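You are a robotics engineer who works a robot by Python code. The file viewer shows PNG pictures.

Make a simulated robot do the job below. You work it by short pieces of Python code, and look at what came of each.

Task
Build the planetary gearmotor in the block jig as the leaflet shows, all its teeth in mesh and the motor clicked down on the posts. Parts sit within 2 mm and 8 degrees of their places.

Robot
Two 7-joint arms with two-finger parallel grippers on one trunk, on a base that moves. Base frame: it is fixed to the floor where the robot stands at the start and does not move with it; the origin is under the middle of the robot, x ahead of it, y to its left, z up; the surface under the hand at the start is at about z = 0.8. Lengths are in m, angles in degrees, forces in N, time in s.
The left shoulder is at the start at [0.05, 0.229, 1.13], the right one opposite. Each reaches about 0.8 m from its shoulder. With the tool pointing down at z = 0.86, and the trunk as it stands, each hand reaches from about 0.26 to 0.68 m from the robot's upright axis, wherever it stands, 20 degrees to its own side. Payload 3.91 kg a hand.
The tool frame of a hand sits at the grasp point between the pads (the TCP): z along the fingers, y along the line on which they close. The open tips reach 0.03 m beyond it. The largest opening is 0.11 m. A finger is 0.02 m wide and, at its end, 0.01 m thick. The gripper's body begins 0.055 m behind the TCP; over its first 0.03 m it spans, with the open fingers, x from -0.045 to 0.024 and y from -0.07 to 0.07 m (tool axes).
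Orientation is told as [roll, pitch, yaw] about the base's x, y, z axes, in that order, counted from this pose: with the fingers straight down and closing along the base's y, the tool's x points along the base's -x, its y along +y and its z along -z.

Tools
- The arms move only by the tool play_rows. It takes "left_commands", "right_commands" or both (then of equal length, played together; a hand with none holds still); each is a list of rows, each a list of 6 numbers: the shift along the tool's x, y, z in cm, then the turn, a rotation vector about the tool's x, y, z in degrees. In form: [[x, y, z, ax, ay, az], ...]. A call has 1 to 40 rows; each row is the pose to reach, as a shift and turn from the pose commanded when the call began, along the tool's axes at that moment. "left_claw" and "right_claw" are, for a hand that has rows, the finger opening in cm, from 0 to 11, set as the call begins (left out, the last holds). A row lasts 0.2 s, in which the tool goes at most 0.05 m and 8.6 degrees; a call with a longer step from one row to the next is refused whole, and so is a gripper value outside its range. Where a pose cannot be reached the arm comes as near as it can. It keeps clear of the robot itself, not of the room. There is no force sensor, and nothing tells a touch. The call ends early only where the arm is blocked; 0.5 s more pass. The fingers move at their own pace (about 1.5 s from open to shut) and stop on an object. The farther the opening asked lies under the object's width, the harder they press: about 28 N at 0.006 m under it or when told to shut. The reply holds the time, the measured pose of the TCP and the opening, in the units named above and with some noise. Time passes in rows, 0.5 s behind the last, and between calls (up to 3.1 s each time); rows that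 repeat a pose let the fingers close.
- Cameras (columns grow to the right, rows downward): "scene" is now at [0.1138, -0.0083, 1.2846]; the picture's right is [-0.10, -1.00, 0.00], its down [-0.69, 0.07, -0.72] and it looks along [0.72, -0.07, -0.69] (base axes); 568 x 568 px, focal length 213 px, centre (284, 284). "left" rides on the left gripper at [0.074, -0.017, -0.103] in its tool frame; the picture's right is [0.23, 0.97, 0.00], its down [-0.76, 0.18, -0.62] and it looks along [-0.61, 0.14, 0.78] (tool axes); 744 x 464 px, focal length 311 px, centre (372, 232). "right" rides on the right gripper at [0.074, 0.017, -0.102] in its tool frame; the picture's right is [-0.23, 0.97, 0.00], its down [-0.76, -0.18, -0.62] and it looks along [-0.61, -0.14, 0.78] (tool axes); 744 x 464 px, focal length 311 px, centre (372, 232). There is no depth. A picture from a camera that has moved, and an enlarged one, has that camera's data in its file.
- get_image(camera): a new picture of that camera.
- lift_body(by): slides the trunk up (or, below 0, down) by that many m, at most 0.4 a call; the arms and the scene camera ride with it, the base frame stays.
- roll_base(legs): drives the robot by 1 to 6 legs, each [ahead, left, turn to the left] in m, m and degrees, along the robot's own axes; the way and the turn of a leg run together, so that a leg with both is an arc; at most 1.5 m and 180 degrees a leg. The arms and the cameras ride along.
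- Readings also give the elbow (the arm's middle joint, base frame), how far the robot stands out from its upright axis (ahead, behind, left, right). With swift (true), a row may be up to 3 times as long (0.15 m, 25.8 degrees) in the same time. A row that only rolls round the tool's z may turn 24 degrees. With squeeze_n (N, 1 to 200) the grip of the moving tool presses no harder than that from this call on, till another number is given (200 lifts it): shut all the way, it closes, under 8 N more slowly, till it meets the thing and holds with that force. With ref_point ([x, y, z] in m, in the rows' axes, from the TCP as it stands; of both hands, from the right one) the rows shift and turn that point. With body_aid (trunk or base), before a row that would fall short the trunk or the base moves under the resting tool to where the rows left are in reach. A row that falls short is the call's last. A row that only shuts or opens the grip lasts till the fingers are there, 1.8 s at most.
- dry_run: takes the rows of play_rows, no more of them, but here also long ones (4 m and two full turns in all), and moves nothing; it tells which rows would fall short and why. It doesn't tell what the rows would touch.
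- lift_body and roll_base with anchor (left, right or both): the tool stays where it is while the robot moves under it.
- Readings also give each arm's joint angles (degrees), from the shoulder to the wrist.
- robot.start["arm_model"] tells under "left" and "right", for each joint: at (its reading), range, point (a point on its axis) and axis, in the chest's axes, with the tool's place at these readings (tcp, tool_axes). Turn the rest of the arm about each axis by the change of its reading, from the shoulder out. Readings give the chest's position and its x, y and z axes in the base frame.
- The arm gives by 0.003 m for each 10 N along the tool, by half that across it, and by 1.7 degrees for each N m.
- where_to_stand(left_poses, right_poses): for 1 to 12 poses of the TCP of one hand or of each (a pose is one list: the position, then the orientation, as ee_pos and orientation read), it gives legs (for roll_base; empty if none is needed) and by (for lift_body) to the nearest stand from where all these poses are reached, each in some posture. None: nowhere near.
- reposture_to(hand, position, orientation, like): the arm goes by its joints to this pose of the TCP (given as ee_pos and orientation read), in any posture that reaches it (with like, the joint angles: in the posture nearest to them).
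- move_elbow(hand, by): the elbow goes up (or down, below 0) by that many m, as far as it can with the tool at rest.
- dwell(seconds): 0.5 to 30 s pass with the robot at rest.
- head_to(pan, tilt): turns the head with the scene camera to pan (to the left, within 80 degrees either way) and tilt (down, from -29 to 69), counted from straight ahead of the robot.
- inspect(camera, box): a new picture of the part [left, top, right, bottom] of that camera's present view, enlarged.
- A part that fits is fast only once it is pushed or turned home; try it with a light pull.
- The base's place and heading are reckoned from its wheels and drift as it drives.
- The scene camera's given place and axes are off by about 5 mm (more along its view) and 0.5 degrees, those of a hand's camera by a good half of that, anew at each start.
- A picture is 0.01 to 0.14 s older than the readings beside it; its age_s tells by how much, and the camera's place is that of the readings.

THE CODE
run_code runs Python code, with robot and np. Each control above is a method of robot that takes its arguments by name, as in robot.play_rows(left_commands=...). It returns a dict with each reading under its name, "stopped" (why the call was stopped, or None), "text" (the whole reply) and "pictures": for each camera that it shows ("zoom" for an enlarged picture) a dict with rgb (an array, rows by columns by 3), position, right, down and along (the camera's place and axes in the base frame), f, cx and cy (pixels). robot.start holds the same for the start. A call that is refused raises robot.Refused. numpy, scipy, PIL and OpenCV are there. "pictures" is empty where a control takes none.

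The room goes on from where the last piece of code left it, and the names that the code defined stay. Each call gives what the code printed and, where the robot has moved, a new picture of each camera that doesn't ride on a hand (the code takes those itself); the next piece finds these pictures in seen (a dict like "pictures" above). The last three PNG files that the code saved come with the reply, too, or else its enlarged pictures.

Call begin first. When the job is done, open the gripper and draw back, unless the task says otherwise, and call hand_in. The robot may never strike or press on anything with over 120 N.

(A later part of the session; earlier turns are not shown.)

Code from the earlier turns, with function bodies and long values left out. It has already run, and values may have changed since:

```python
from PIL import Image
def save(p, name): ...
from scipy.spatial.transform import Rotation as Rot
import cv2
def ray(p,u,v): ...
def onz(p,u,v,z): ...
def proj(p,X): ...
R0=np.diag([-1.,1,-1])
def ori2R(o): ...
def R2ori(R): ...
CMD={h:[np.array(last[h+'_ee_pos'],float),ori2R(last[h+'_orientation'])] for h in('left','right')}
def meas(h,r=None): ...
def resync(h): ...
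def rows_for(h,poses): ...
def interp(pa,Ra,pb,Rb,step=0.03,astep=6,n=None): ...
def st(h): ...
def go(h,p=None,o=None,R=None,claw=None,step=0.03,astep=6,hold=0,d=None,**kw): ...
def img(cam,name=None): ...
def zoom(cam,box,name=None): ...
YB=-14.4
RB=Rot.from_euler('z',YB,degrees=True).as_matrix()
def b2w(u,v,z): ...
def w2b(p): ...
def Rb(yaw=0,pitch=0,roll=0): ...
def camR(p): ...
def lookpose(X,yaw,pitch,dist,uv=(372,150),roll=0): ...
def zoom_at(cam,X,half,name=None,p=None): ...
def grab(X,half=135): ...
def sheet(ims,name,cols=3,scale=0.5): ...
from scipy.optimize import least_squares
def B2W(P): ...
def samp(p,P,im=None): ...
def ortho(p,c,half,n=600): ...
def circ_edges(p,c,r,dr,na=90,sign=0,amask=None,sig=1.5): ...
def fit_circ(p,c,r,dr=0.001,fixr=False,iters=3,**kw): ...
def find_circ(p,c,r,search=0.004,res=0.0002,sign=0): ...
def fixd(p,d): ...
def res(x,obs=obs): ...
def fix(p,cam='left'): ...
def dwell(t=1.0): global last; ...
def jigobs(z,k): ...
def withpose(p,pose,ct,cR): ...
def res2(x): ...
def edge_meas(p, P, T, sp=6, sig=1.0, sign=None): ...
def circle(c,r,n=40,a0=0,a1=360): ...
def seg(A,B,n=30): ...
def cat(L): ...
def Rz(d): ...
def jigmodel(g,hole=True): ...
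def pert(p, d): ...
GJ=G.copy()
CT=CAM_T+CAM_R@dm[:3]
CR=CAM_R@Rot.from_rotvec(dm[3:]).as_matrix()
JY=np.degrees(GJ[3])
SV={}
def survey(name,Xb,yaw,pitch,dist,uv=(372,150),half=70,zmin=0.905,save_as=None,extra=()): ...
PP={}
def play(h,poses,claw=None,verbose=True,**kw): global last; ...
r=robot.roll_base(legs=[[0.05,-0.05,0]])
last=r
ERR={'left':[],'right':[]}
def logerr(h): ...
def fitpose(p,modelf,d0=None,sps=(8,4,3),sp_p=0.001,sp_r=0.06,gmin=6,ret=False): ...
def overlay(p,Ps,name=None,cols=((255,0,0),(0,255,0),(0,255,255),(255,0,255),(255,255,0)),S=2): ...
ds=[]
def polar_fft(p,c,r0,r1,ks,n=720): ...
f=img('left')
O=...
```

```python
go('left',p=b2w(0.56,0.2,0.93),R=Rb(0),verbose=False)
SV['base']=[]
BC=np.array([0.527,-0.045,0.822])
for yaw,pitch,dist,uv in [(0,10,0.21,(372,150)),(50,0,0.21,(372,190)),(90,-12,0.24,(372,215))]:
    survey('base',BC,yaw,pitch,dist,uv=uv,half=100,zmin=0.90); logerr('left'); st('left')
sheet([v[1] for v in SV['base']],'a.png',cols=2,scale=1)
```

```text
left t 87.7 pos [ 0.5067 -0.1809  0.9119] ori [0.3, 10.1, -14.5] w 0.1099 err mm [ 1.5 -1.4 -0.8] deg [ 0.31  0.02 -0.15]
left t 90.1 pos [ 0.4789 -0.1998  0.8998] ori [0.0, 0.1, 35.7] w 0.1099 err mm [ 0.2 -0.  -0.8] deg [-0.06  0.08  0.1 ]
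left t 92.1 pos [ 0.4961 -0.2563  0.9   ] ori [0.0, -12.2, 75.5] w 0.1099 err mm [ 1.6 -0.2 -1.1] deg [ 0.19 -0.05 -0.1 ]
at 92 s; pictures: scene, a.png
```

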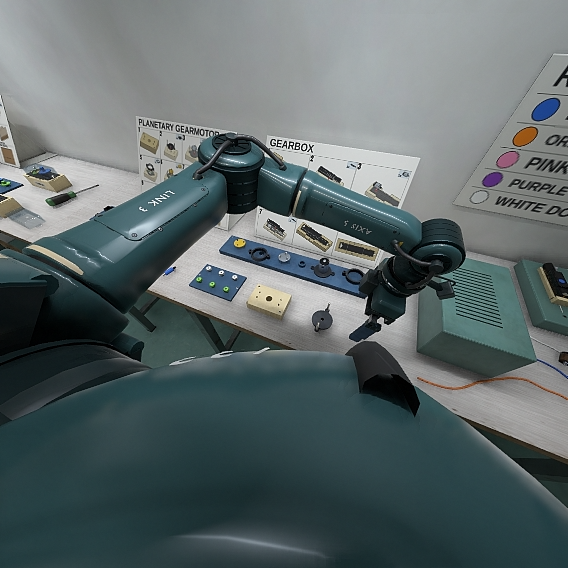

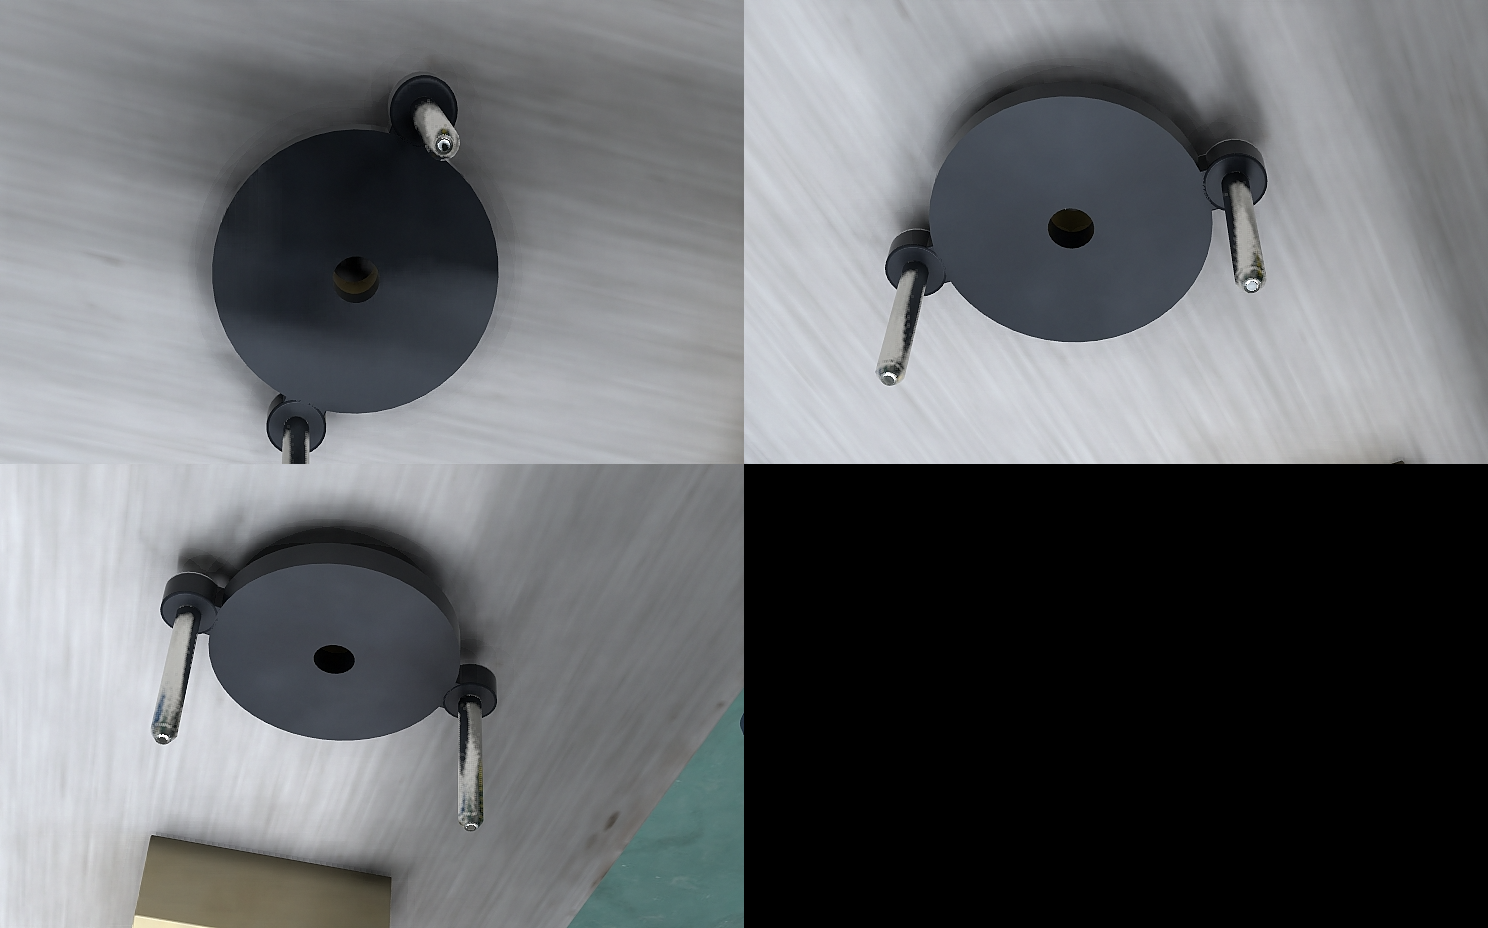

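```python
def tri(ob):
    A=np.zeros((3,3));b=np.zeros(3)
    for p,uv in ob:
        o,d=ray(p,*uv); d=d/np.linalg.norm(d); M=np.eye(3)-np.outer(d,d); A+=M; b+=M@o
    X=np.linalg.solve(A,b)
    return w2b(X),[np.round(proj(p,X)-uv,1) for p,uv in ob]
def zat(p,uv,xy):
    # height where the pixel's ray passes over xy (bench); also miss distance
    o,d=ray(p,*uv); o=w2b(o); d=w2b(d); t=(np.array(xy[:2])-o[:2])@d[:2]/(d[:2]@d[:2]); X=o+t*d
    return X[2],np.linalg.norm(X[:2]-xy[:2])
b0,b1,b2=[v[1] for v in SV['base']]
hc=tri([(b0,(356,280)),(b1,(327,229)),(b2,(334,195))]); print('hole',hc)
t1=tri([(b0,(444,145)),(b1,(508,285)),(b2,(470,363))]); print('near tip',t1)
t2=tri([(b1,(145,379)),(b2,(163,275))]); print('far tip',t2)
for b in (b0,b1,b2):
    ft=fit_circ(b,hc[0],0.0255,0.002); print(ft, fit_circ(b,ft[0],0.004,0.001))
    print(w2b(onz(b,*{id(b0):(444,145),id(b1):(508,285),id(b2):(470,363)}[id(b)],t1[0][2])))
ft=fit_circ(b2,hc[0],0.0255,0.002); c=ft[0]
im=overlay(b2,[B2W(circle(c,ft[1],90)[0]),B2W(circle(c-[0,0,0.005],ft[1],90)[0]),B2W(circle(c-[0,0,0.006],ft[1],90)[0])],'a.png')
# jig's lower corners give the table height
R=Rz(JY)
for uv,k in (((152,372),(1,-1)),((391,414),(-1,-1))):
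    print(zat(b2,uv,GJ[:3]+R@np.array([k[0]*GJ[4],k[1]*GJ[5],0])))
```

```text
hole (array([ 0.53644493, -0.04537414,  0.8148688 ]), [array([ 0.6, -6.6]), array([-3. ,  0.6]), array([-3.2,  1.3])])
near tip (array([ 0.50597284, -0.04049704,  0.84739913]), [array([ 0.8, -8.4]), array([-4. ,  1.5]), array([-2.7,  0.7])])
far tip (array([ 0.56627788, -0.05008499,  0.84715423]), [array([ 0.5, -1.4]), array([-1. ,  0.9])])
(array([ 0.53765131, -0.04520548,  0.8148688 ]), np.float64(0.025929085548798612), np.float64(0.029246109286850536), 90) (array([ 0.53765127, -0.0451853 ,  0.8148688 ]), np.float64(0.004251835132260697), np.float64(0.03516623435078367), 90)
[ 0.5071213  -0.04031405  0.84739913]
(array([ 0.5358504 , -0.04530232,  0.8148688 ]), np.float64(0.025833408843176742), np.float64(0.026059922899807075), 90) (array([ 0.53585988, -0.0452825 ,  0.8148688 ]), np.float64(0.00422861242121772), np.float64(0.01654163719393923), 90)
[ 0.50530542 -0.04047761  0.84739913]
(array([ 0.53578956, -0.04578715,  0.8148688 ]), np.float64(0.02577310560157521), np.float64(0.03330781337964467), 90) (array([ 0.53579813, -0.04575559,  0.8148688 ]), np.float64(0.004214239570769908), np.float64(0.03128582300139905), 90)
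[ 0.50554568 -0.04085843  0.84739913]
(np.float64(0.8000065640924514), np.float64(0.00048582964840042435))
(np.float64(0.800086334955801), np.float64(0.00040618859792162143))
at 92 s; pictures: a.png
```

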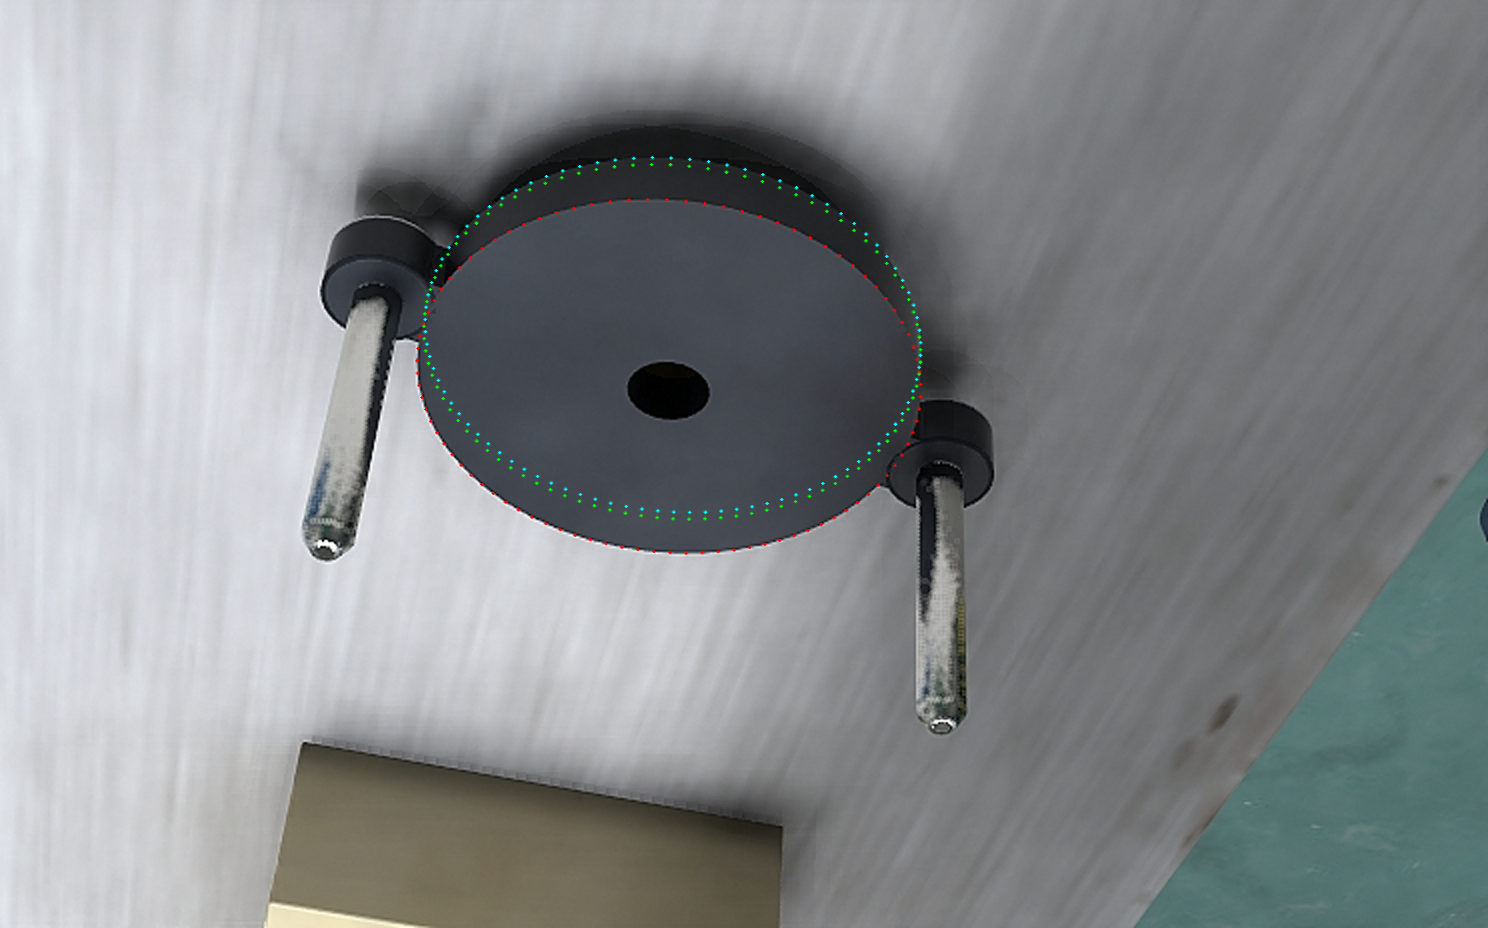

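```python
go('left',p=b2w(0.535,0.10,0.92),R=Rb(90),verbose=False)
go('left',p=b2w(0.535,0.10,0.89),R=Rb(90),claw=5.6,hold=5)
FI=[]
f=img('left'); FI.append((last['left_gripper_width'],fix(zoom('left',[252,100,492,250],'a.png')),meas('left')))
go('left',claw=2.0,hold=5)
FI.append((last['left_gripper_width'],fix(zoom('left',[252,100,492,250],'b.png')),meas('left')))
go('left',claw=11.0,hold=6)
def camtool(q):
    R=camR(q)@CR.T; return np.array(q['position'])-R@CT,R
def locjig(half=150,hole=True,name=None):
    z=fix(zoom_at('left',B2W(GJ[:3]),half,name)); d,q=fitpose(z,jigmodel(GJ,hole),sps=(12,6,3))
    return pert(z,d),d,q
def report():
    z,d,q=locjig(); p,R=camtool(z)
    print('true-cmd',(w2b(p-CMD['left'][0])*1000).round(2),'true',(w2b(p)*1000).round(2),'rot',Rot.from_matrix(R@CMD['left'][1].T).as_rotvec(degrees=True).round(2),'read err',(w2b(-d[:3])*1000).round(2),q)
report()
for dd in [(0.3,0,0),(0.3,0,0),(0.3,0,0),(-0.3,0,0),(-0.3,0,0),(0,0.3,0),(0,0.3,0),(0,-0.3,0),(0,0,-2),(0,0,-2),(0,0,10),(0,0,-10)]:
    go('left',d=b2w(*dd)/1000,verbose=False); print(dd,end=' '); report()
```

```text
left t 95.7 pos [ 0.5425 -0.0363  0.8902] ori [0.3, -0.1, 75.4] w 0.056 err mm [-0.6 -0.1  0.2] deg [ 0.17  0.27 -0.2 ]
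left t 97.5 pos [ 0.5425 -0.0362  0.8902] ori [0.3, -0.1, 75.4] w 0.0198 err mm [-0.6 -0.   0.2] deg [ 0.17  0.27 -0.2 ]
left t 100.1 pos [ 0.5425 -0.0362  0.8902] ori [0.3, -0.1, 75.4] w 0.1102 err mm [-0.6 -0.   0.2] deg [ 0.17  0.27 -0.2 ]
true-cmd [ 0.67  1.1  -0.1 ] true [535.67 101.1  889.9 ] rot [ 0.21 -0.01 -0.34] read err [ 0.87 -0.1  -1.41] (172, 220)
(0.3, 0, 0) true-cmd [ 0.89  0.02 -0.11] true [536.19 100.02 889.89] rot [ 0.37  0.09 -0.35] read err [-0.8  -1.53 -0.53] (171, 220)
(0.3, 0, 0) true-cmd [ 1.45  0.48 -0.14] true [537.05 100.48 889.86] rot [ 0.24  0.09 -0.33] read err [0.59 0.56 0.38] (173, 220)
(0.3, 0, 0) true-cmd [ 1.18  0.46 -0.09] true [537.08 100.46 889.91] rot [ 0.24  0.08 -0.33] read err [0.57 0.58 0.43] (173, 220)
(-0.3, 0, 0) true-cmd [ 1.48  0.47 -0.08] true [537.08 100.47 889.92] rot [ 0.24  0.07 -0.33] read err [0.58 0.57 0.42] (175, 220)
(-0.3, 0, 0) true-cmd [ 0.95  0.   -0.04] true [536.25 100.   889.96] rot [ 0.32  0.05 -0.29] read err [-0.3  -1.07 -0.08] (167, 220)
(0, 0.3, 0) true-cmd [ 0.87 -0.3  -0.11] true [536.17 100.   889.89] rot [ 0.32  0.06 -0.3 ] read err [-0.32 -1.09 -0.01] (171, 220)
(0, 0.3, 0) true-cmd [ 1.75 -0.17 -0.13] true [537.05 100.43 889.87] rot [ 0.26  0.1  -0.33] read err [-1.04 -0.48  0.1 ] (172, 220)
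(0, -0.3, 0) true-cmd [ 1.78  0.12 -0.08] true [537.08 100.42 889.92] rot [ 0.26  0.1  -0.32] read err [-0.93 -0.56  0.15] (171, 220)
(0, 0, -2) true-cmd [1.82 0.11 0.8 ] true [537.12 100.41 888.8 ] rot [ 0.32  0.09 -0.32] read err [ 0.01  0.05 -0.64] (172, 220)
(0, 0, -2) true-cmd [1.79 0.17 0.46] true [537.09 100.47 886.46] rot [ 0.3   0.09 -0.29] read err [-0.07 -1.21 -0.13] (169, 220)
(0, 0, 10) true-cmd [ 0.3   0.81 -0.6 ] true [535.6  101.11 895.4 ] rot [ 0.26 -0.01 -0.28] read err [-0.51 -0.67  0.18] (168, 220)
(0, 0, -10) true-cmd [ 0.59  0.54 -0.17] true [535.89 100.84 885.83] rot [ 0.33  0.06 -0.39] read err [0.44 0.03 0.14] (168, 220)
at 105 s; pictures: scene, a.png, b.png
```

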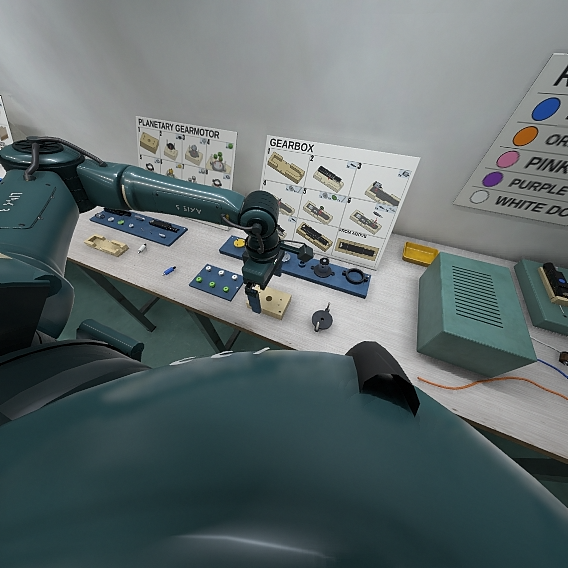

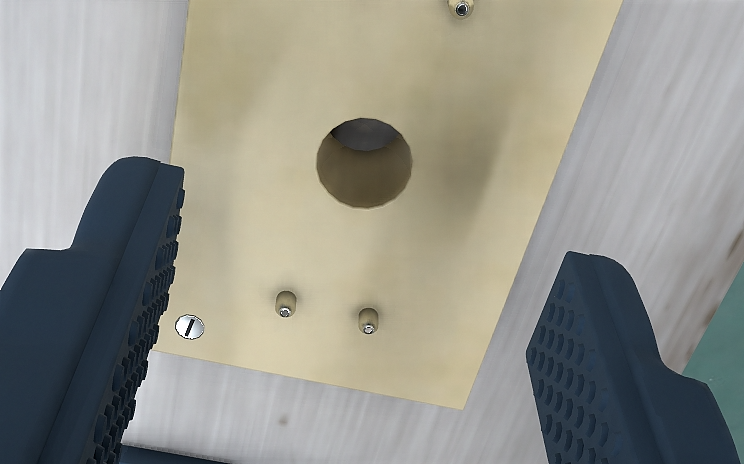

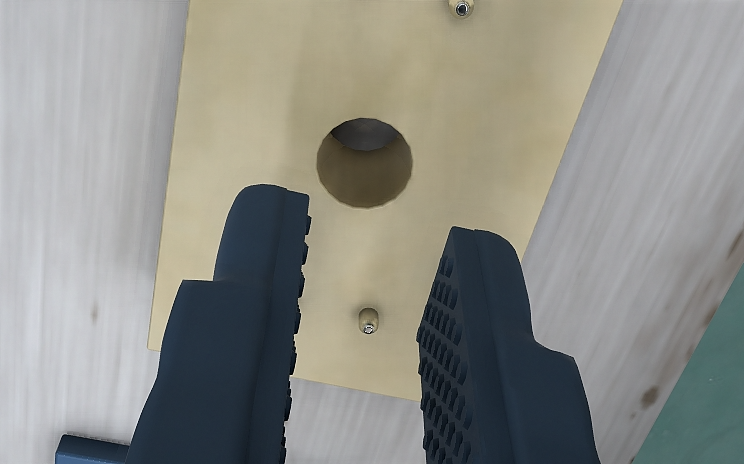

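```python
def lift(by):
    global last
    r=robot.lift_body(by=float(by)); last=r
    for h in CMD: CMD[h][0]=CMD[h][0]+np.array([0,0,by])
    odd=[k for k in r if k not in robot.start and 'joints allow' not in k]
    if r['stopped'] or odd: print('!!!',r['stopped'],[(k,r[k]) for k in odd])
    return r
for by in (0.01,-0.005,-0.002,-0.001,-0.0005,-0.005,0.004):
    r=lift(by); print(by,r['time'],r['chest position'],end=' '); report()
print(r['text'])
go('left',verbose=False); report()
go('left',claw=9.0,hold=2,verbose=False); report()
# fingertip corners
def toolray(k,uv):
    w,q,_=FI[k]; d=CR@np.array([(uv[0]-q['cx'])/q['f'],(uv[1]-q['cy'])/q['f'],1]); return CT,d
for side,uvs in ((-1,[(184,168),(309,195)]),(1,[(569,251),(453,226)])):
    A=np.zeros((3,3));b=np.zeros(3)
    for k,uv in enumerate(uvs):
        o,d=toolray(k,uv); d/=np.linalg.norm(d); o=o-np.array([0,side*FI[k][0]/2,0]); M=np.eye(3)-np.outer(d,d); A+=M;b+=M@o
    print(side,np.linalg.solve(A,b)*1000)
```

```text
0.01 106.3 [0.1327, -0.117, 1.1465] true-cmd [ 0.86  0.85 -0.21] true [536.16 101.15 895.79] rot [ 0.25  0.05 -0.32] read err [ 0.59  0.3  -0.23] (173, 220)
-0.005 107.1 [0.1326, -0.117, 1.1465] true-cmd [ 0.98  0.93 -0.43] true [536.28 101.23 890.57] rot [ 0.29  0.14 -0.29] read err [ 0.21 -0.9   0.65] (169, 220)
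-0.002 107.8 [0.1331, -0.1174, 1.143] true-cmd [ 0.81  0.77 -0.5 ] true [536.11 101.07 888.5 ] rot [ 0.3   0.09 -0.36] read err [ 0.78 -1.07 -1.69] (165, 220)
-0.001 108.3 [0.133, -0.1174, 1.1431] true-cmd [ 0.81  0.92 -0.41] true [536.11 101.22 887.59] rot [ 0.28  0.02 -0.3 ] read err [-0.26  0.51 -0.96] (164, 220)
-0.0005 108.8 [0.133, -0.1174, 1.1431] true-cmd [0.82 0.83 0.03] true [536.12 101.13 887.53] rot [ 0.28  0.03 -0.3 ] read err [-0.24  0.5  -1.  ] (168, 220)
-0.005 109.6 [0.1336, -0.1169, 1.1342] true-cmd [ 1.02  0.59 -0.32] true [536.32 100.89 882.18] rot [ 0.32  0.05 -0.37] read err [ 0.32  0.25 -0.02] (167, 220)
0.004 110.2 [0.1329, -0.1175, 1.1367] true-cmd [ 0.87  0.66 -0.07] true [536.17 100.96 886.43] rot [ 0.31  0.05 -0.33] read err [ 0.18 -0.3  -0.67] (167, 220)
time: 110.2
left_ee_pos: [0.5425, -0.0352, 0.8861]
left_orientation: [0.3, -0.1, 75.4]
left_gripper_width: 0.1102
left_joint angles: [91.3, 49.8, -104.0, 120.8, -95.8, 78.7, -18.6]
left_elbow: [0.5049, 0.2554, 1.1397]
right_ee_pos: [0.3141, -0.5366, 1.0993]
right_orientation: [0.0, 0.1, -14.5]
right_gripper_width: 0.1101
right_joint angles: [99.9, 87.2, -66.2, 127.4, -67.5, 115.9, -134.4]
right_elbow: [0.0777, -0.6578, 1.1502]
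trunk travel left (down, up): [-0.359, 0.144]
robot x, y, heading: [0.135, -0.1187, -14.8]
stands out: [0.446, 0.295, 0.518, 0.601]
chest position: [0.1329, -0.1175, 1.1367]
chest axes: [[0.9679, -0.2512, 0.0002], [0.2512, 0.9679, -0.0001], [-0.0001, 0.0001, 1.0]]
head pan, tilt: [22.1, 52.1]
true-cmd [ 0.9   0.6  -0.11] true [536.2  100.9  886.39] rot [ 0.32  0.07 -0.34] read err [ 0.26 -0.3  -0.52] (165, 220)
true-cmd [ 0.82  0.66 -0.12] true [536.12 100.96 886.38] rot [ 0.33  0.06 -0.34] read err [ 0.34 -0.36 -0.51] (170, 220)
-1 [ 8.56368105  0.44166193 30.37833289]
1 [ 9.06666622  2.18610232 29.60367021]
at 112 s; pictures: scene, 237_zoom.png, 240_zoom.png, 243_zoom.png
```

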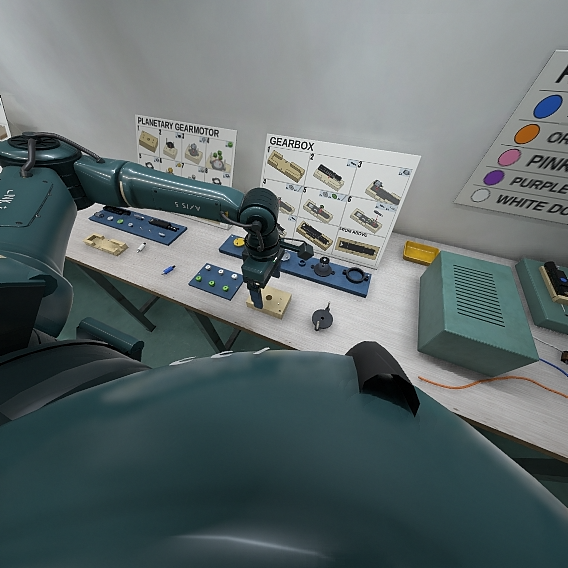

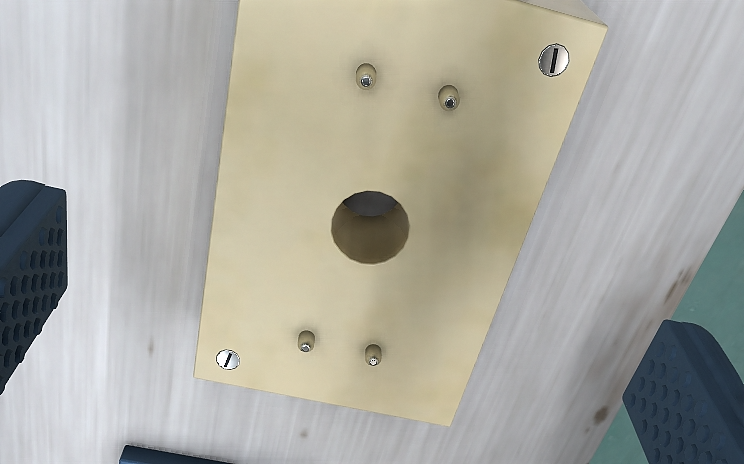

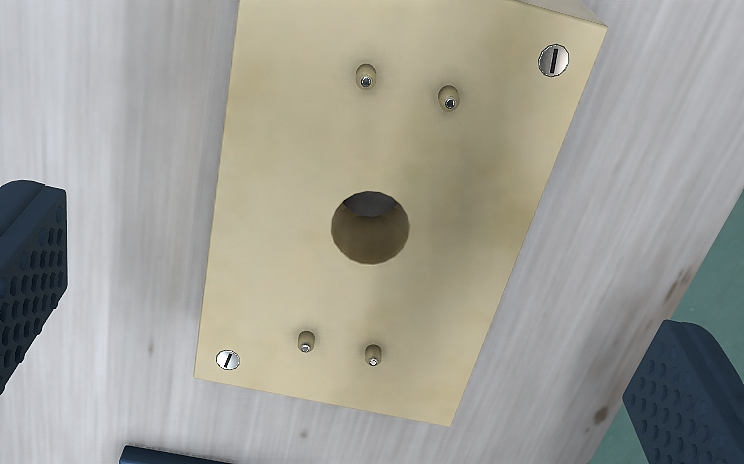

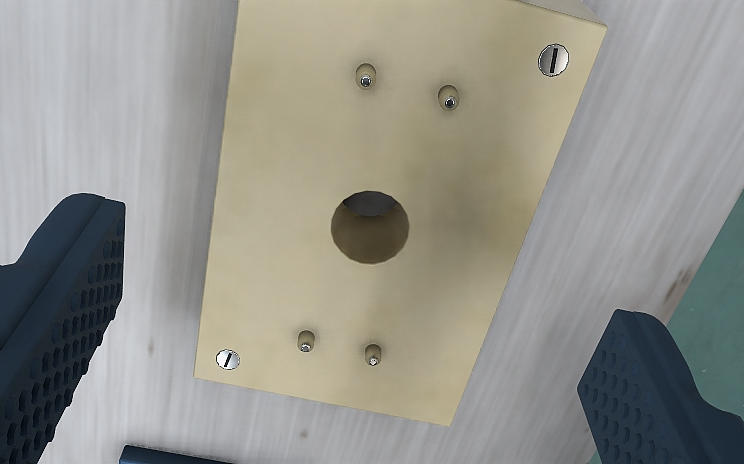

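```python
CT=CT+np.array([0.001,-0.0013,0])
def vp(p):
    q=dict(p); R=Rb(0); q['position']=R@CT; R2=R@CR; q['right'],q['down'],q['along']=R2[:,0],R2[:,1],R2[:,2]; q['fixed']=True; return q
FULL={'f':310.9,'cx':372.,'cy':232.}
def zoomL(XL,half,name=None):
    c=proj(vp(FULL),B2W(XL)); hw=half; hh=half*464/744
    cx=np.clip(c[0],hw,744-hw); cy=np.clip(c[1],hh,464-hh)
    return fix(zoom('left',[round(cx-hw),round(cy-hh),round(cx+hw),round(cy+hh)],name))
def place(PT,x):
    R=Rot.from_rotvec([x[4],x[5],0]).as_matrix()@Rot.from_rotvec([0,0,x[3]]).as_matrix()
    return B2W(PT[0]@R.T+x[:3]),B2W(PT[1]@R.T)
def fitmodel(ps,mf,x0,sd,sps=(10,5,3),gmin=4,sig=1.0,xp=None):
    if isinstance(ps,dict): ps=[ps]
    x=np.array(x0,float); xp=x.copy() if xp is None else np.array(xp,float); sd=np.array(sd,float)
    for sp in sps:
        P,T=mf(x); M=[edge_meas(p,P,T,sp,sig) for p in ps]
        def E_(x):
            P=mf(x)[0]; return np.concatenate([((proj(p,P)-m)*n).sum(1)[g>gmin] for p,(m,n,g) in zip(ps,M)])
        def R_(x):
            e=E_(x)/max(0.6,sp/6); return np.r_[np.sign(e)*np.sqrt(np.log1p(e**2))*0.8,(x-xp)/sd]
        x=least_squares(R_,x,x_scale=np.minimum(sd,1e-3)).x
    e=E_(x); return x,(int((np.abs(e)<1).sum()),len(P)*len(ps))
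def fmt(x): return np.r_[np.asarray(x[:3])*1000,np.degrees(x[3:6]),np.asarray(x[6:])*1000].round(2)
D2R=np.pi/180
def basemodel(x,R=0.02595,E=0.031,re=0.006,rh=0.00425):
    return place(cat([circle((0,0,0),R,40,18,162),circle((0,0,0),R,40,198,342),circle((0,0,0),rh,30),circle((E,0,0),re,16,-100,100),circle((-E,0,0),re,16,80,280)]),x)
go('left',p=b2w(0.535,0.10,0.91),verbose=False)
go('left',p=b2w(0.5364,-0.0454,0.91),R=Rb(-9),claw=7.5,verbose=False)
go('left',p=b2w(0.5364,-0.0454,0.865),hold=1)
z=zoomL([0,0,-0.051],130); v=vp(z)
c=find_circ(v,[0,0,-0.051],0.00425,0.005)
x,q=fitmodel(v,basemodel,np.r_[c,0,0,0],[.003,.003,.003,.05,.003,.003]); print(fmt(x),q)
x2,q=fitmodel(v,lambda x:basemodel(x[:6],0.02595,*x[6:]),np.r_[x,.031,.006,.00425],[.003,.003,.003,.05,.003,.003,.001,.001,.001]); print(fmt(x2),q)
overlay(v,[basemodel(x)[0]],'a.png');
```

```text
left t 117.2 pos [ 0.5073 -0.1763  0.8629] ori [0.4, 0.0, -23.3] w 0.0748 err mm [-1.   1.1 -2.1] deg [ 0.37 -0.16  0.1 ]
[ -0.06  -1.86 -49.04   0.36  -0.13   0.12] (126, 142)
[-1.100e-01 -1.860e+00 -4.894e+01 -1.000e-02 -2.300e-01  1.200e-01
  3.108e+01  5.750e+00  4.240e+00] (137, 142)
at 117 s; pictures: scene, a.png
```

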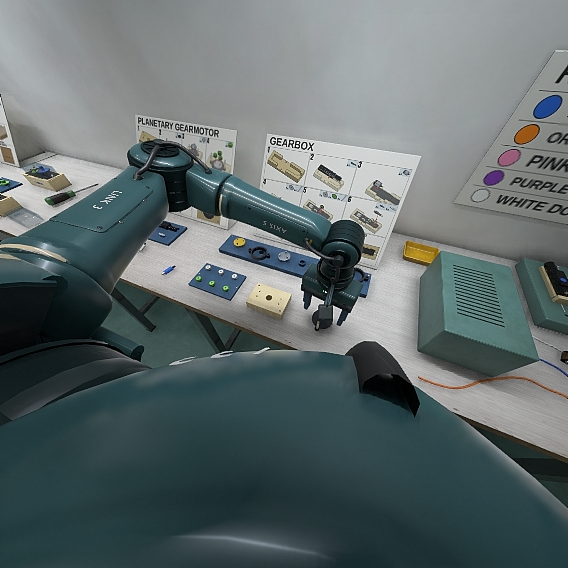

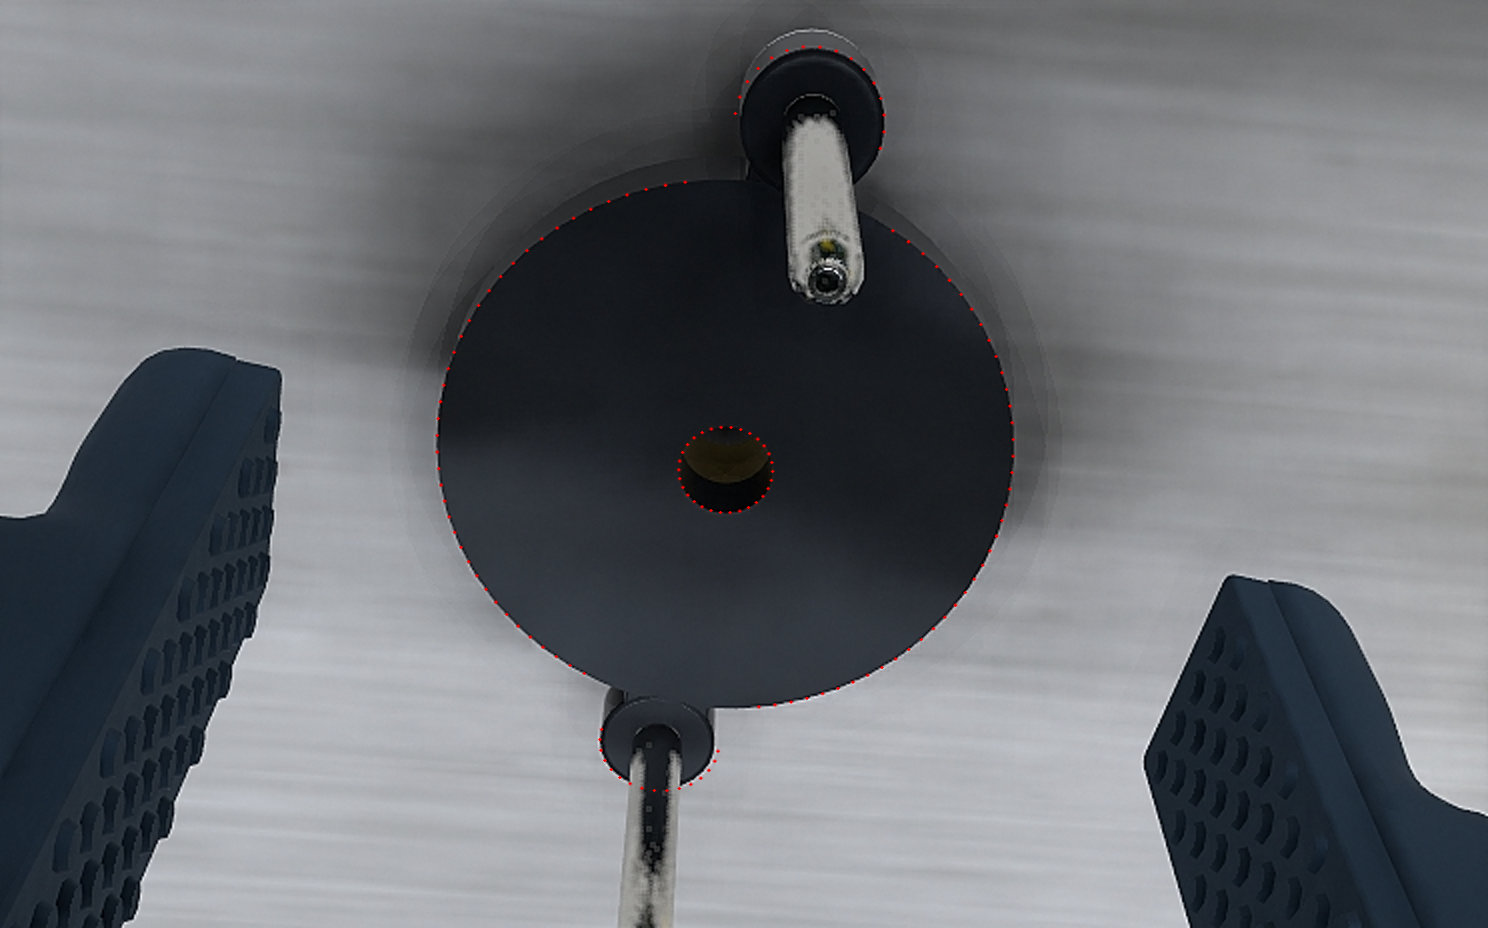

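```python
np.set_printoptions(suppress=True,linewidth=160)
CMD['left'][1]=Rot.from_rotvec(np.radians([0.28,0.02,-0.15])).as_matrix()@CMD['left'][1]
def L2W(d): return CMD['left'][1]@(R0@np.asarray(d,float))
def cyaw(): return R2ori(CMD['left'][1])[2]-YB
def nudge(dL,dyaw=0):
    go('left',d=L2W(dL),R=Rb(cyaw()+dyaw),verbose=False)
bm=lambda x:basemodel(x,0.02595,0.03108,0.00575,0.00424)
def measL(mf,x0,half,sd=(.003,.003,.003,.05,.003,.003),name=None,sps=(14,6,3),**kw):
    v=vp(zoomL(x0[:3],half)); x,q=fitmodel(v,mf,x0,sd,sps=sps,**kw); print('L',fmt(x),q)
    if name: overlay(v,[mf(x)[0]],name)
    return x,v
nudge([x[0],x[1],-0.012]); x,v=measL(bm,np.r_[0,0,x[2]+0.012,0,0,0],130)
for i in range(4):
    if abs(x[1])<0.0004 and abs(x[0])<0.0008: break
    nudge([x[0]*0.8,x[1]*0.8,0]); x,v=measL(bm,np.r_[0,0,x[2],0,0,0],130)
lift(x[2]+0.0252); x,v=measL(bm,np.r_[x[:2],-0.0252,0,0,0],140,name='a.png')
```

```text
L [ -0.89   0.95 -38.01   0.     0.04   0.17] (132, 142)
L [ -0.32   0.16 -37.93  -0.     0.05   0.19] (136, 142)
L [  0.    -0.06 -25.36   0.01   0.04   0.21] (138, 142)
at 119 s; pictures: scene, a.png
```

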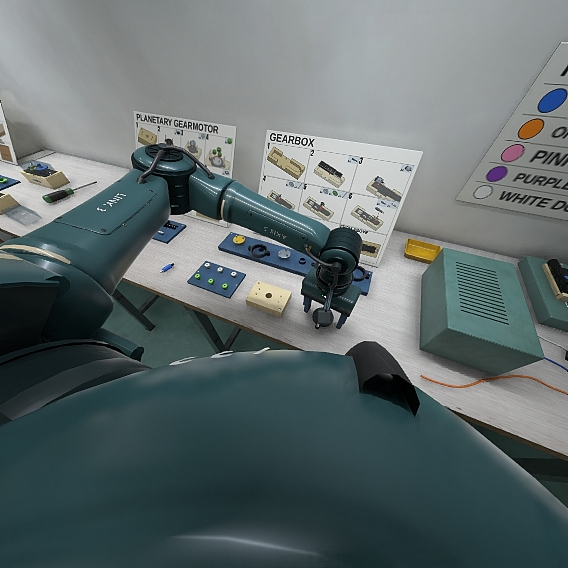

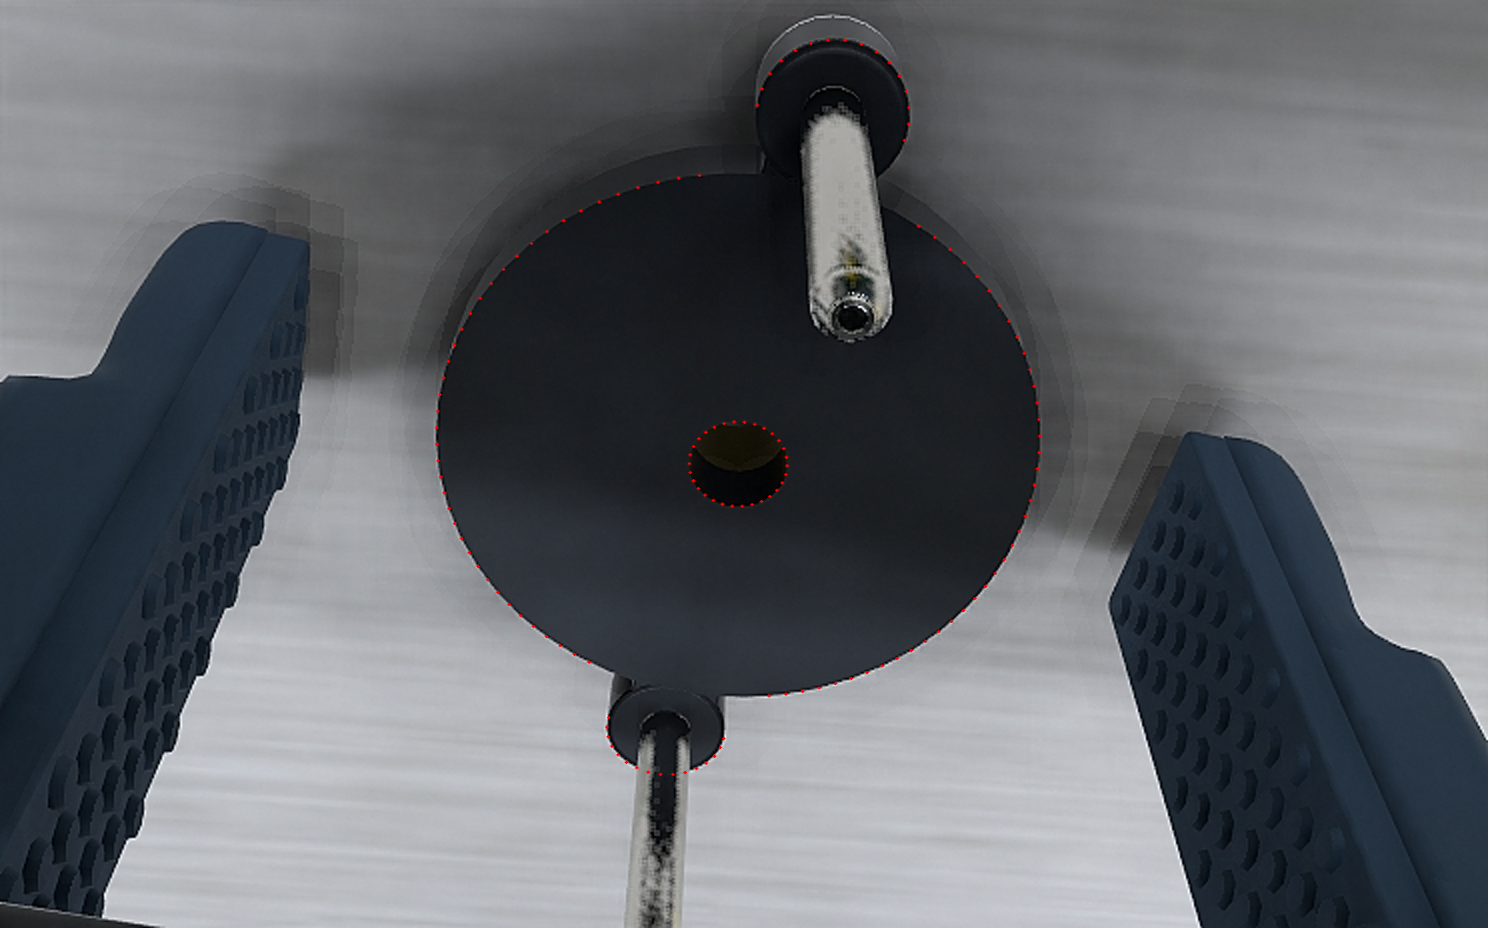

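```python
def grip(w,n=None,hold=2):
    kw={} if n is None else {'squeeze_n':n}
    r=go('left',claw=w,hold=hold,verbose=False,**kw); print('width',r['left_gripper_width'],'t',r['time']); return r
grip(5.7); grip(0,15,hold=4)
x,v=measL(bm,x,140)
lift(0.02); x,v=measL(bm,x,140,name='a.png'); st('left')
```

```text
width 0.0569 t 120.1
width 0.0513 t 121.7
L [ -0.14   0.   -25.17   0.01   0.09   0.3 ] (127, 142)
L [ -0.15  -0.   -25.15   0.02   0.12   0.34] (125, 142)
left t 122.7 pos [ 0.5065 -0.1771  0.8596] ori [-0.1, -0.2, -23.3] w 0.0513 err mm [-0.6  0.9 -0.7] deg [-0.17 -0.14  0.25]
at 123 s; pictures: scene, a.png
```

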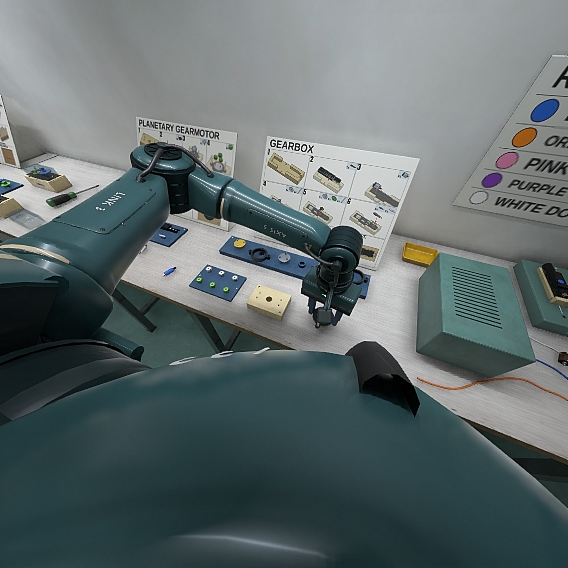

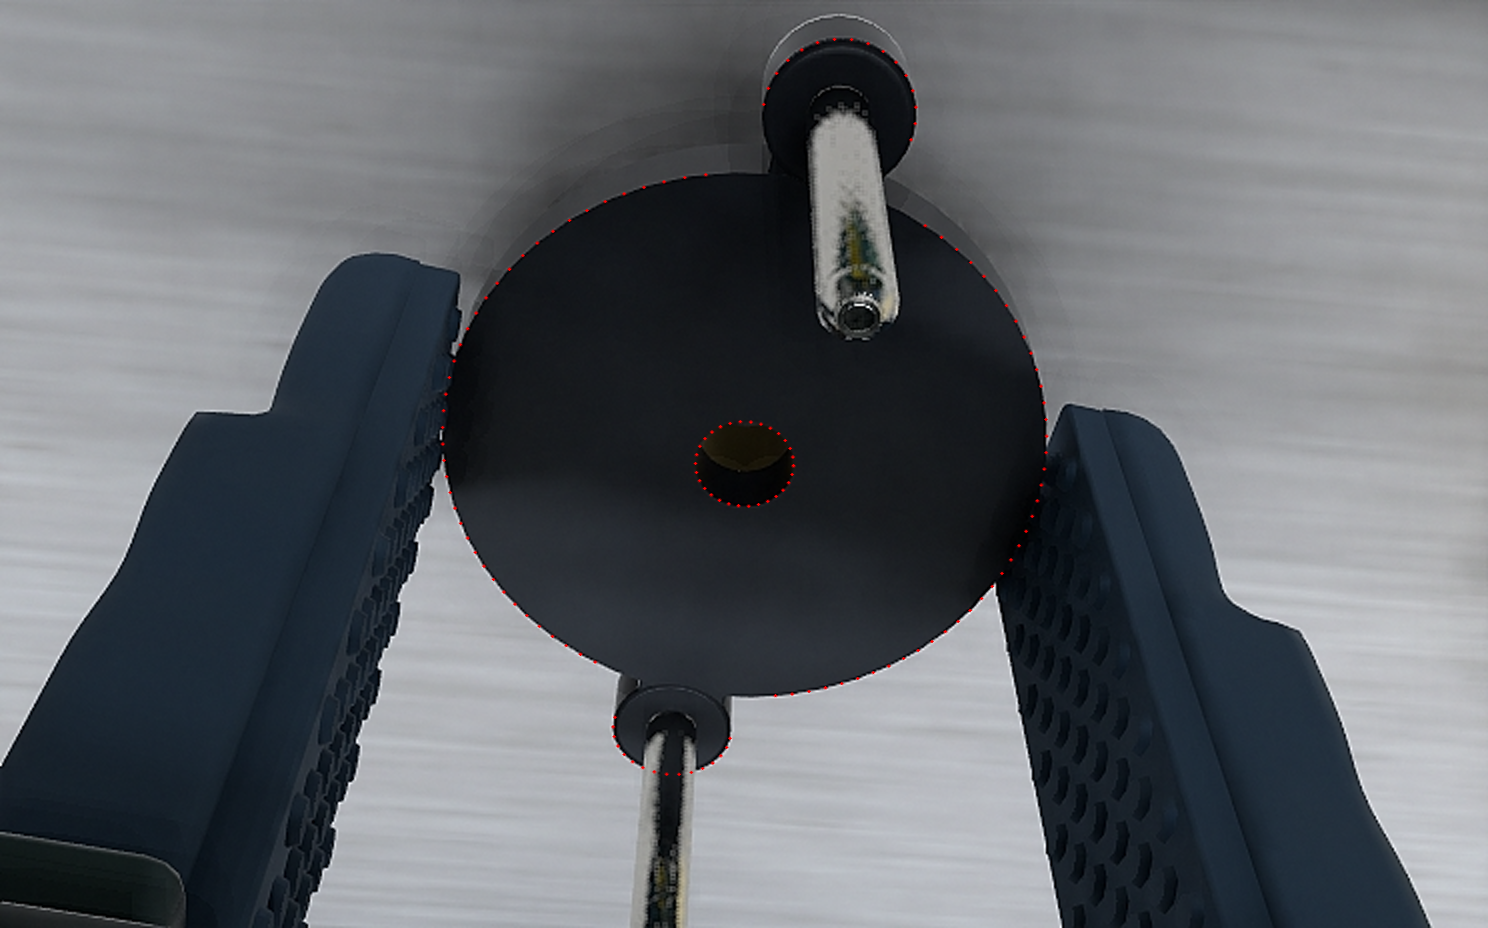

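```python
def beige(p,P):
    c=samp(p,w2b(P)); c=np.nan_to_num(c); s=c.sum(1)+1
    return ((c[:,0]-c[:,2])/s>0.035)&((c[:,1]-c[:,2])/s>0.025)&((c[:,0]-c[:,2])/s<0.2)&(c[:,0]>=c[:,1]-4)&(s>100)
def jigvis(p,hole=False):
    P,T=jigmodel(GJ,hole); N=np.cross([0,0,1],T) # inward for the outline
    sgn=np.r_[np.ones(140),-np.ones(len(P)-140)][:,None]
    ok=beige(p,P+N*sgn*0.0015)&beige(p,P+N*sgn*0.0025)
    return P[ok],T[ok]
def locjig(half=175,hole=False,name=None,z=None,d0=None):
    if z is None: z=fix(zoom_at('left',B2W(GJ[:3]),half))
    d,q=fitpose(z,jigvis(z,hole),sps=(12,6),d0=d0)
    m=jigvis(pert(z,d),hole); d,q=fitpose(z,m,d0=d,sps=(4,3))
    if name: overlay(pert(z,d),[m[0]],name)
    return pert(z,d),d,q
def L2bench(zq,x):
    # part pose (L frame) -> bench position, yaw and tilt, from a jig-located picture
    p,R=camtool(zq); RL=R@R0
    Rp=RB.T@RL@Rot.from_rotvec([x[4],x[5],0]).as_matrix()@Rot.from_rotvec([0,0,x[3]]).as_matrix()
    return w2b(p+RL@x[:3]),np.degrees(np.arctan2(Rp[1,0],Rp[0,0])),np.degrees(Rp[:2,2])
XH=x.copy()
go('left',p=b2w(0.5364,-0.0454,0.895),verbose=False)
go('left',p=b2w(GJ[0],GJ[1],0.895),R=Rb(90+JY),verbose=False)
go('left',p=b2w(GJ[0],GJ[1],0.871),hold=1)
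XH,v=measL(bm,XH,140)
zq,d,q=locjig(name='a.png'); pb,yw,tl=L2bench(zq,XH); print(q,(d[:3]*1000).round(2),((pb-GJ[:3])*1000).round(2),yw-90-JY,tl)
```

```text
left t 128.1 pos [ 0.5422 -0.0346  0.87  ] ori [-0.2, 0.1, 74.8] w 0.0002 err mm [-1.2  0.8 -1. ] deg [-0.15 -0.17 -0.19]
L [ -1.59   0.7  -24.59   0.16   0.12   0.34] (8, 142)
(104, 136) [-0.78 -0.64 -0.31] [-1.38  0.32 19.19] -0.12551448788667185 [-0.21634254  0.30976292]
at 128 s; pictures: scene, a.png
```

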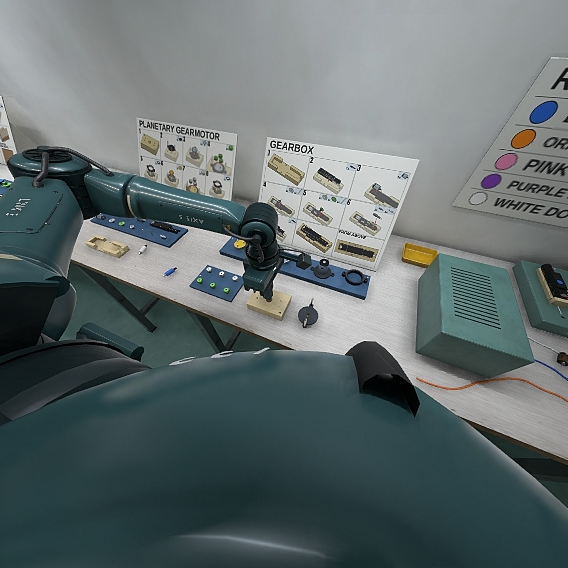

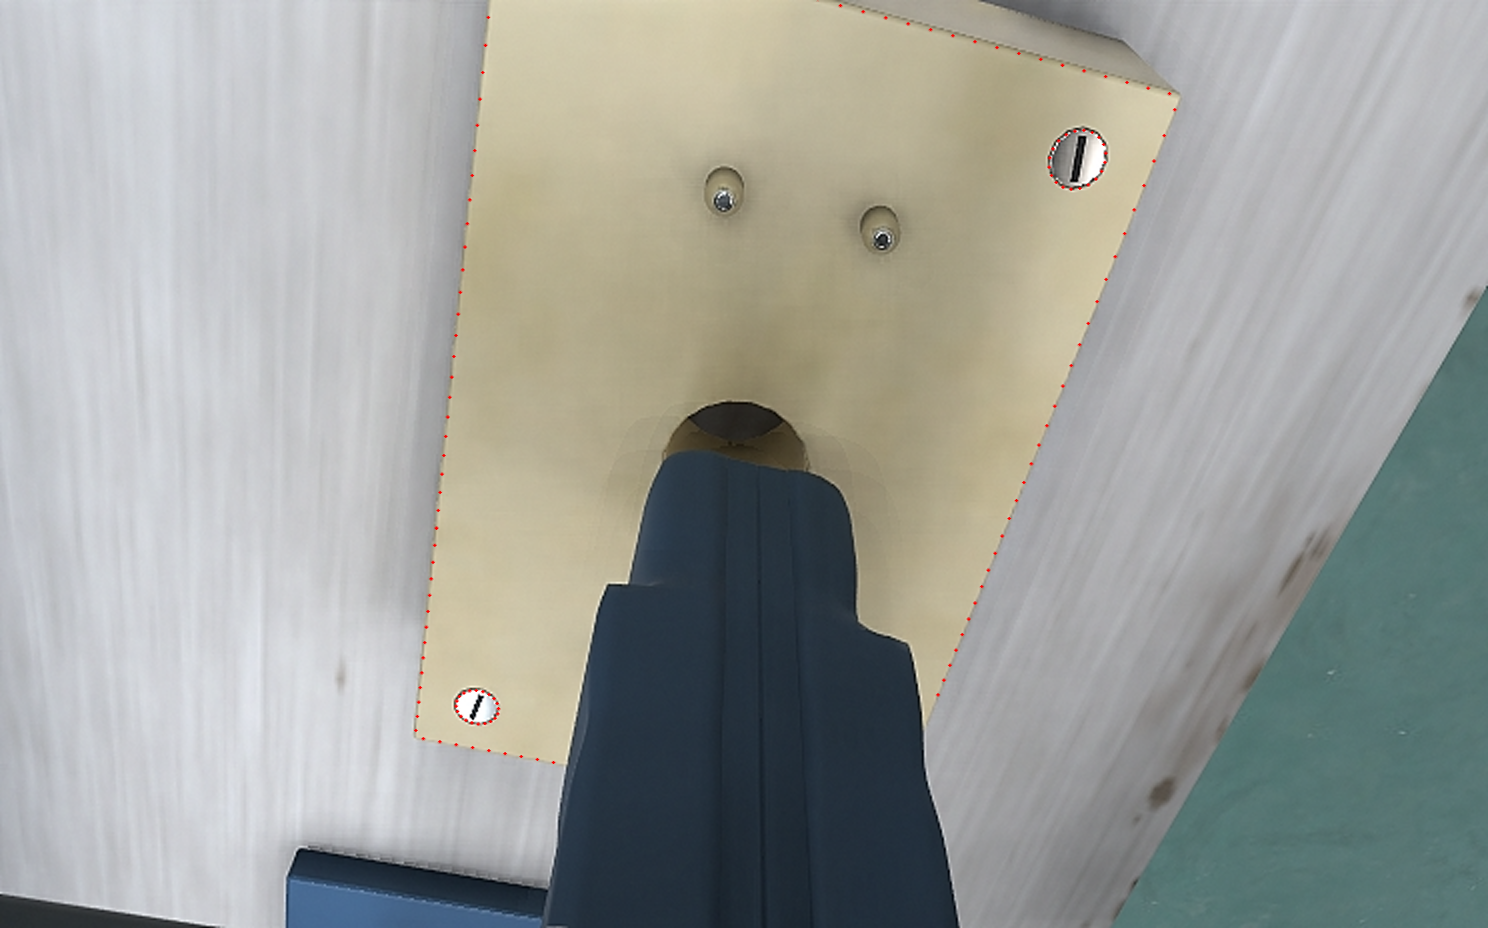

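```python
go('left',p=b2w(GJ[0],GJ[1],0.91),claw=9,verbose=False)
sc=img('scene'); zs=zoom('scene',[270,285,345,345],'a.png')
Bn=w2b(onz(sc,308,316,0.814)); print(Bn)
SV['base']=[]
survey('base',Bn,10,0,0.21,uv=(372,160),half=110,zmin=0.90,save_as='b.png'); st('left')
```

```text
[ 0.53017595 -0.0082414   0.814     ]
left t 132.6 pos [ 0.4968 -0.1424  0.9004] ori [0.1, -0.2, -4.2] w 0.09 err mm [ 0.2  0.8 -1.4] deg [ 0.08 -0.21  0.2 ]
at 133 s; pictures: scene, a.png, b.png
```

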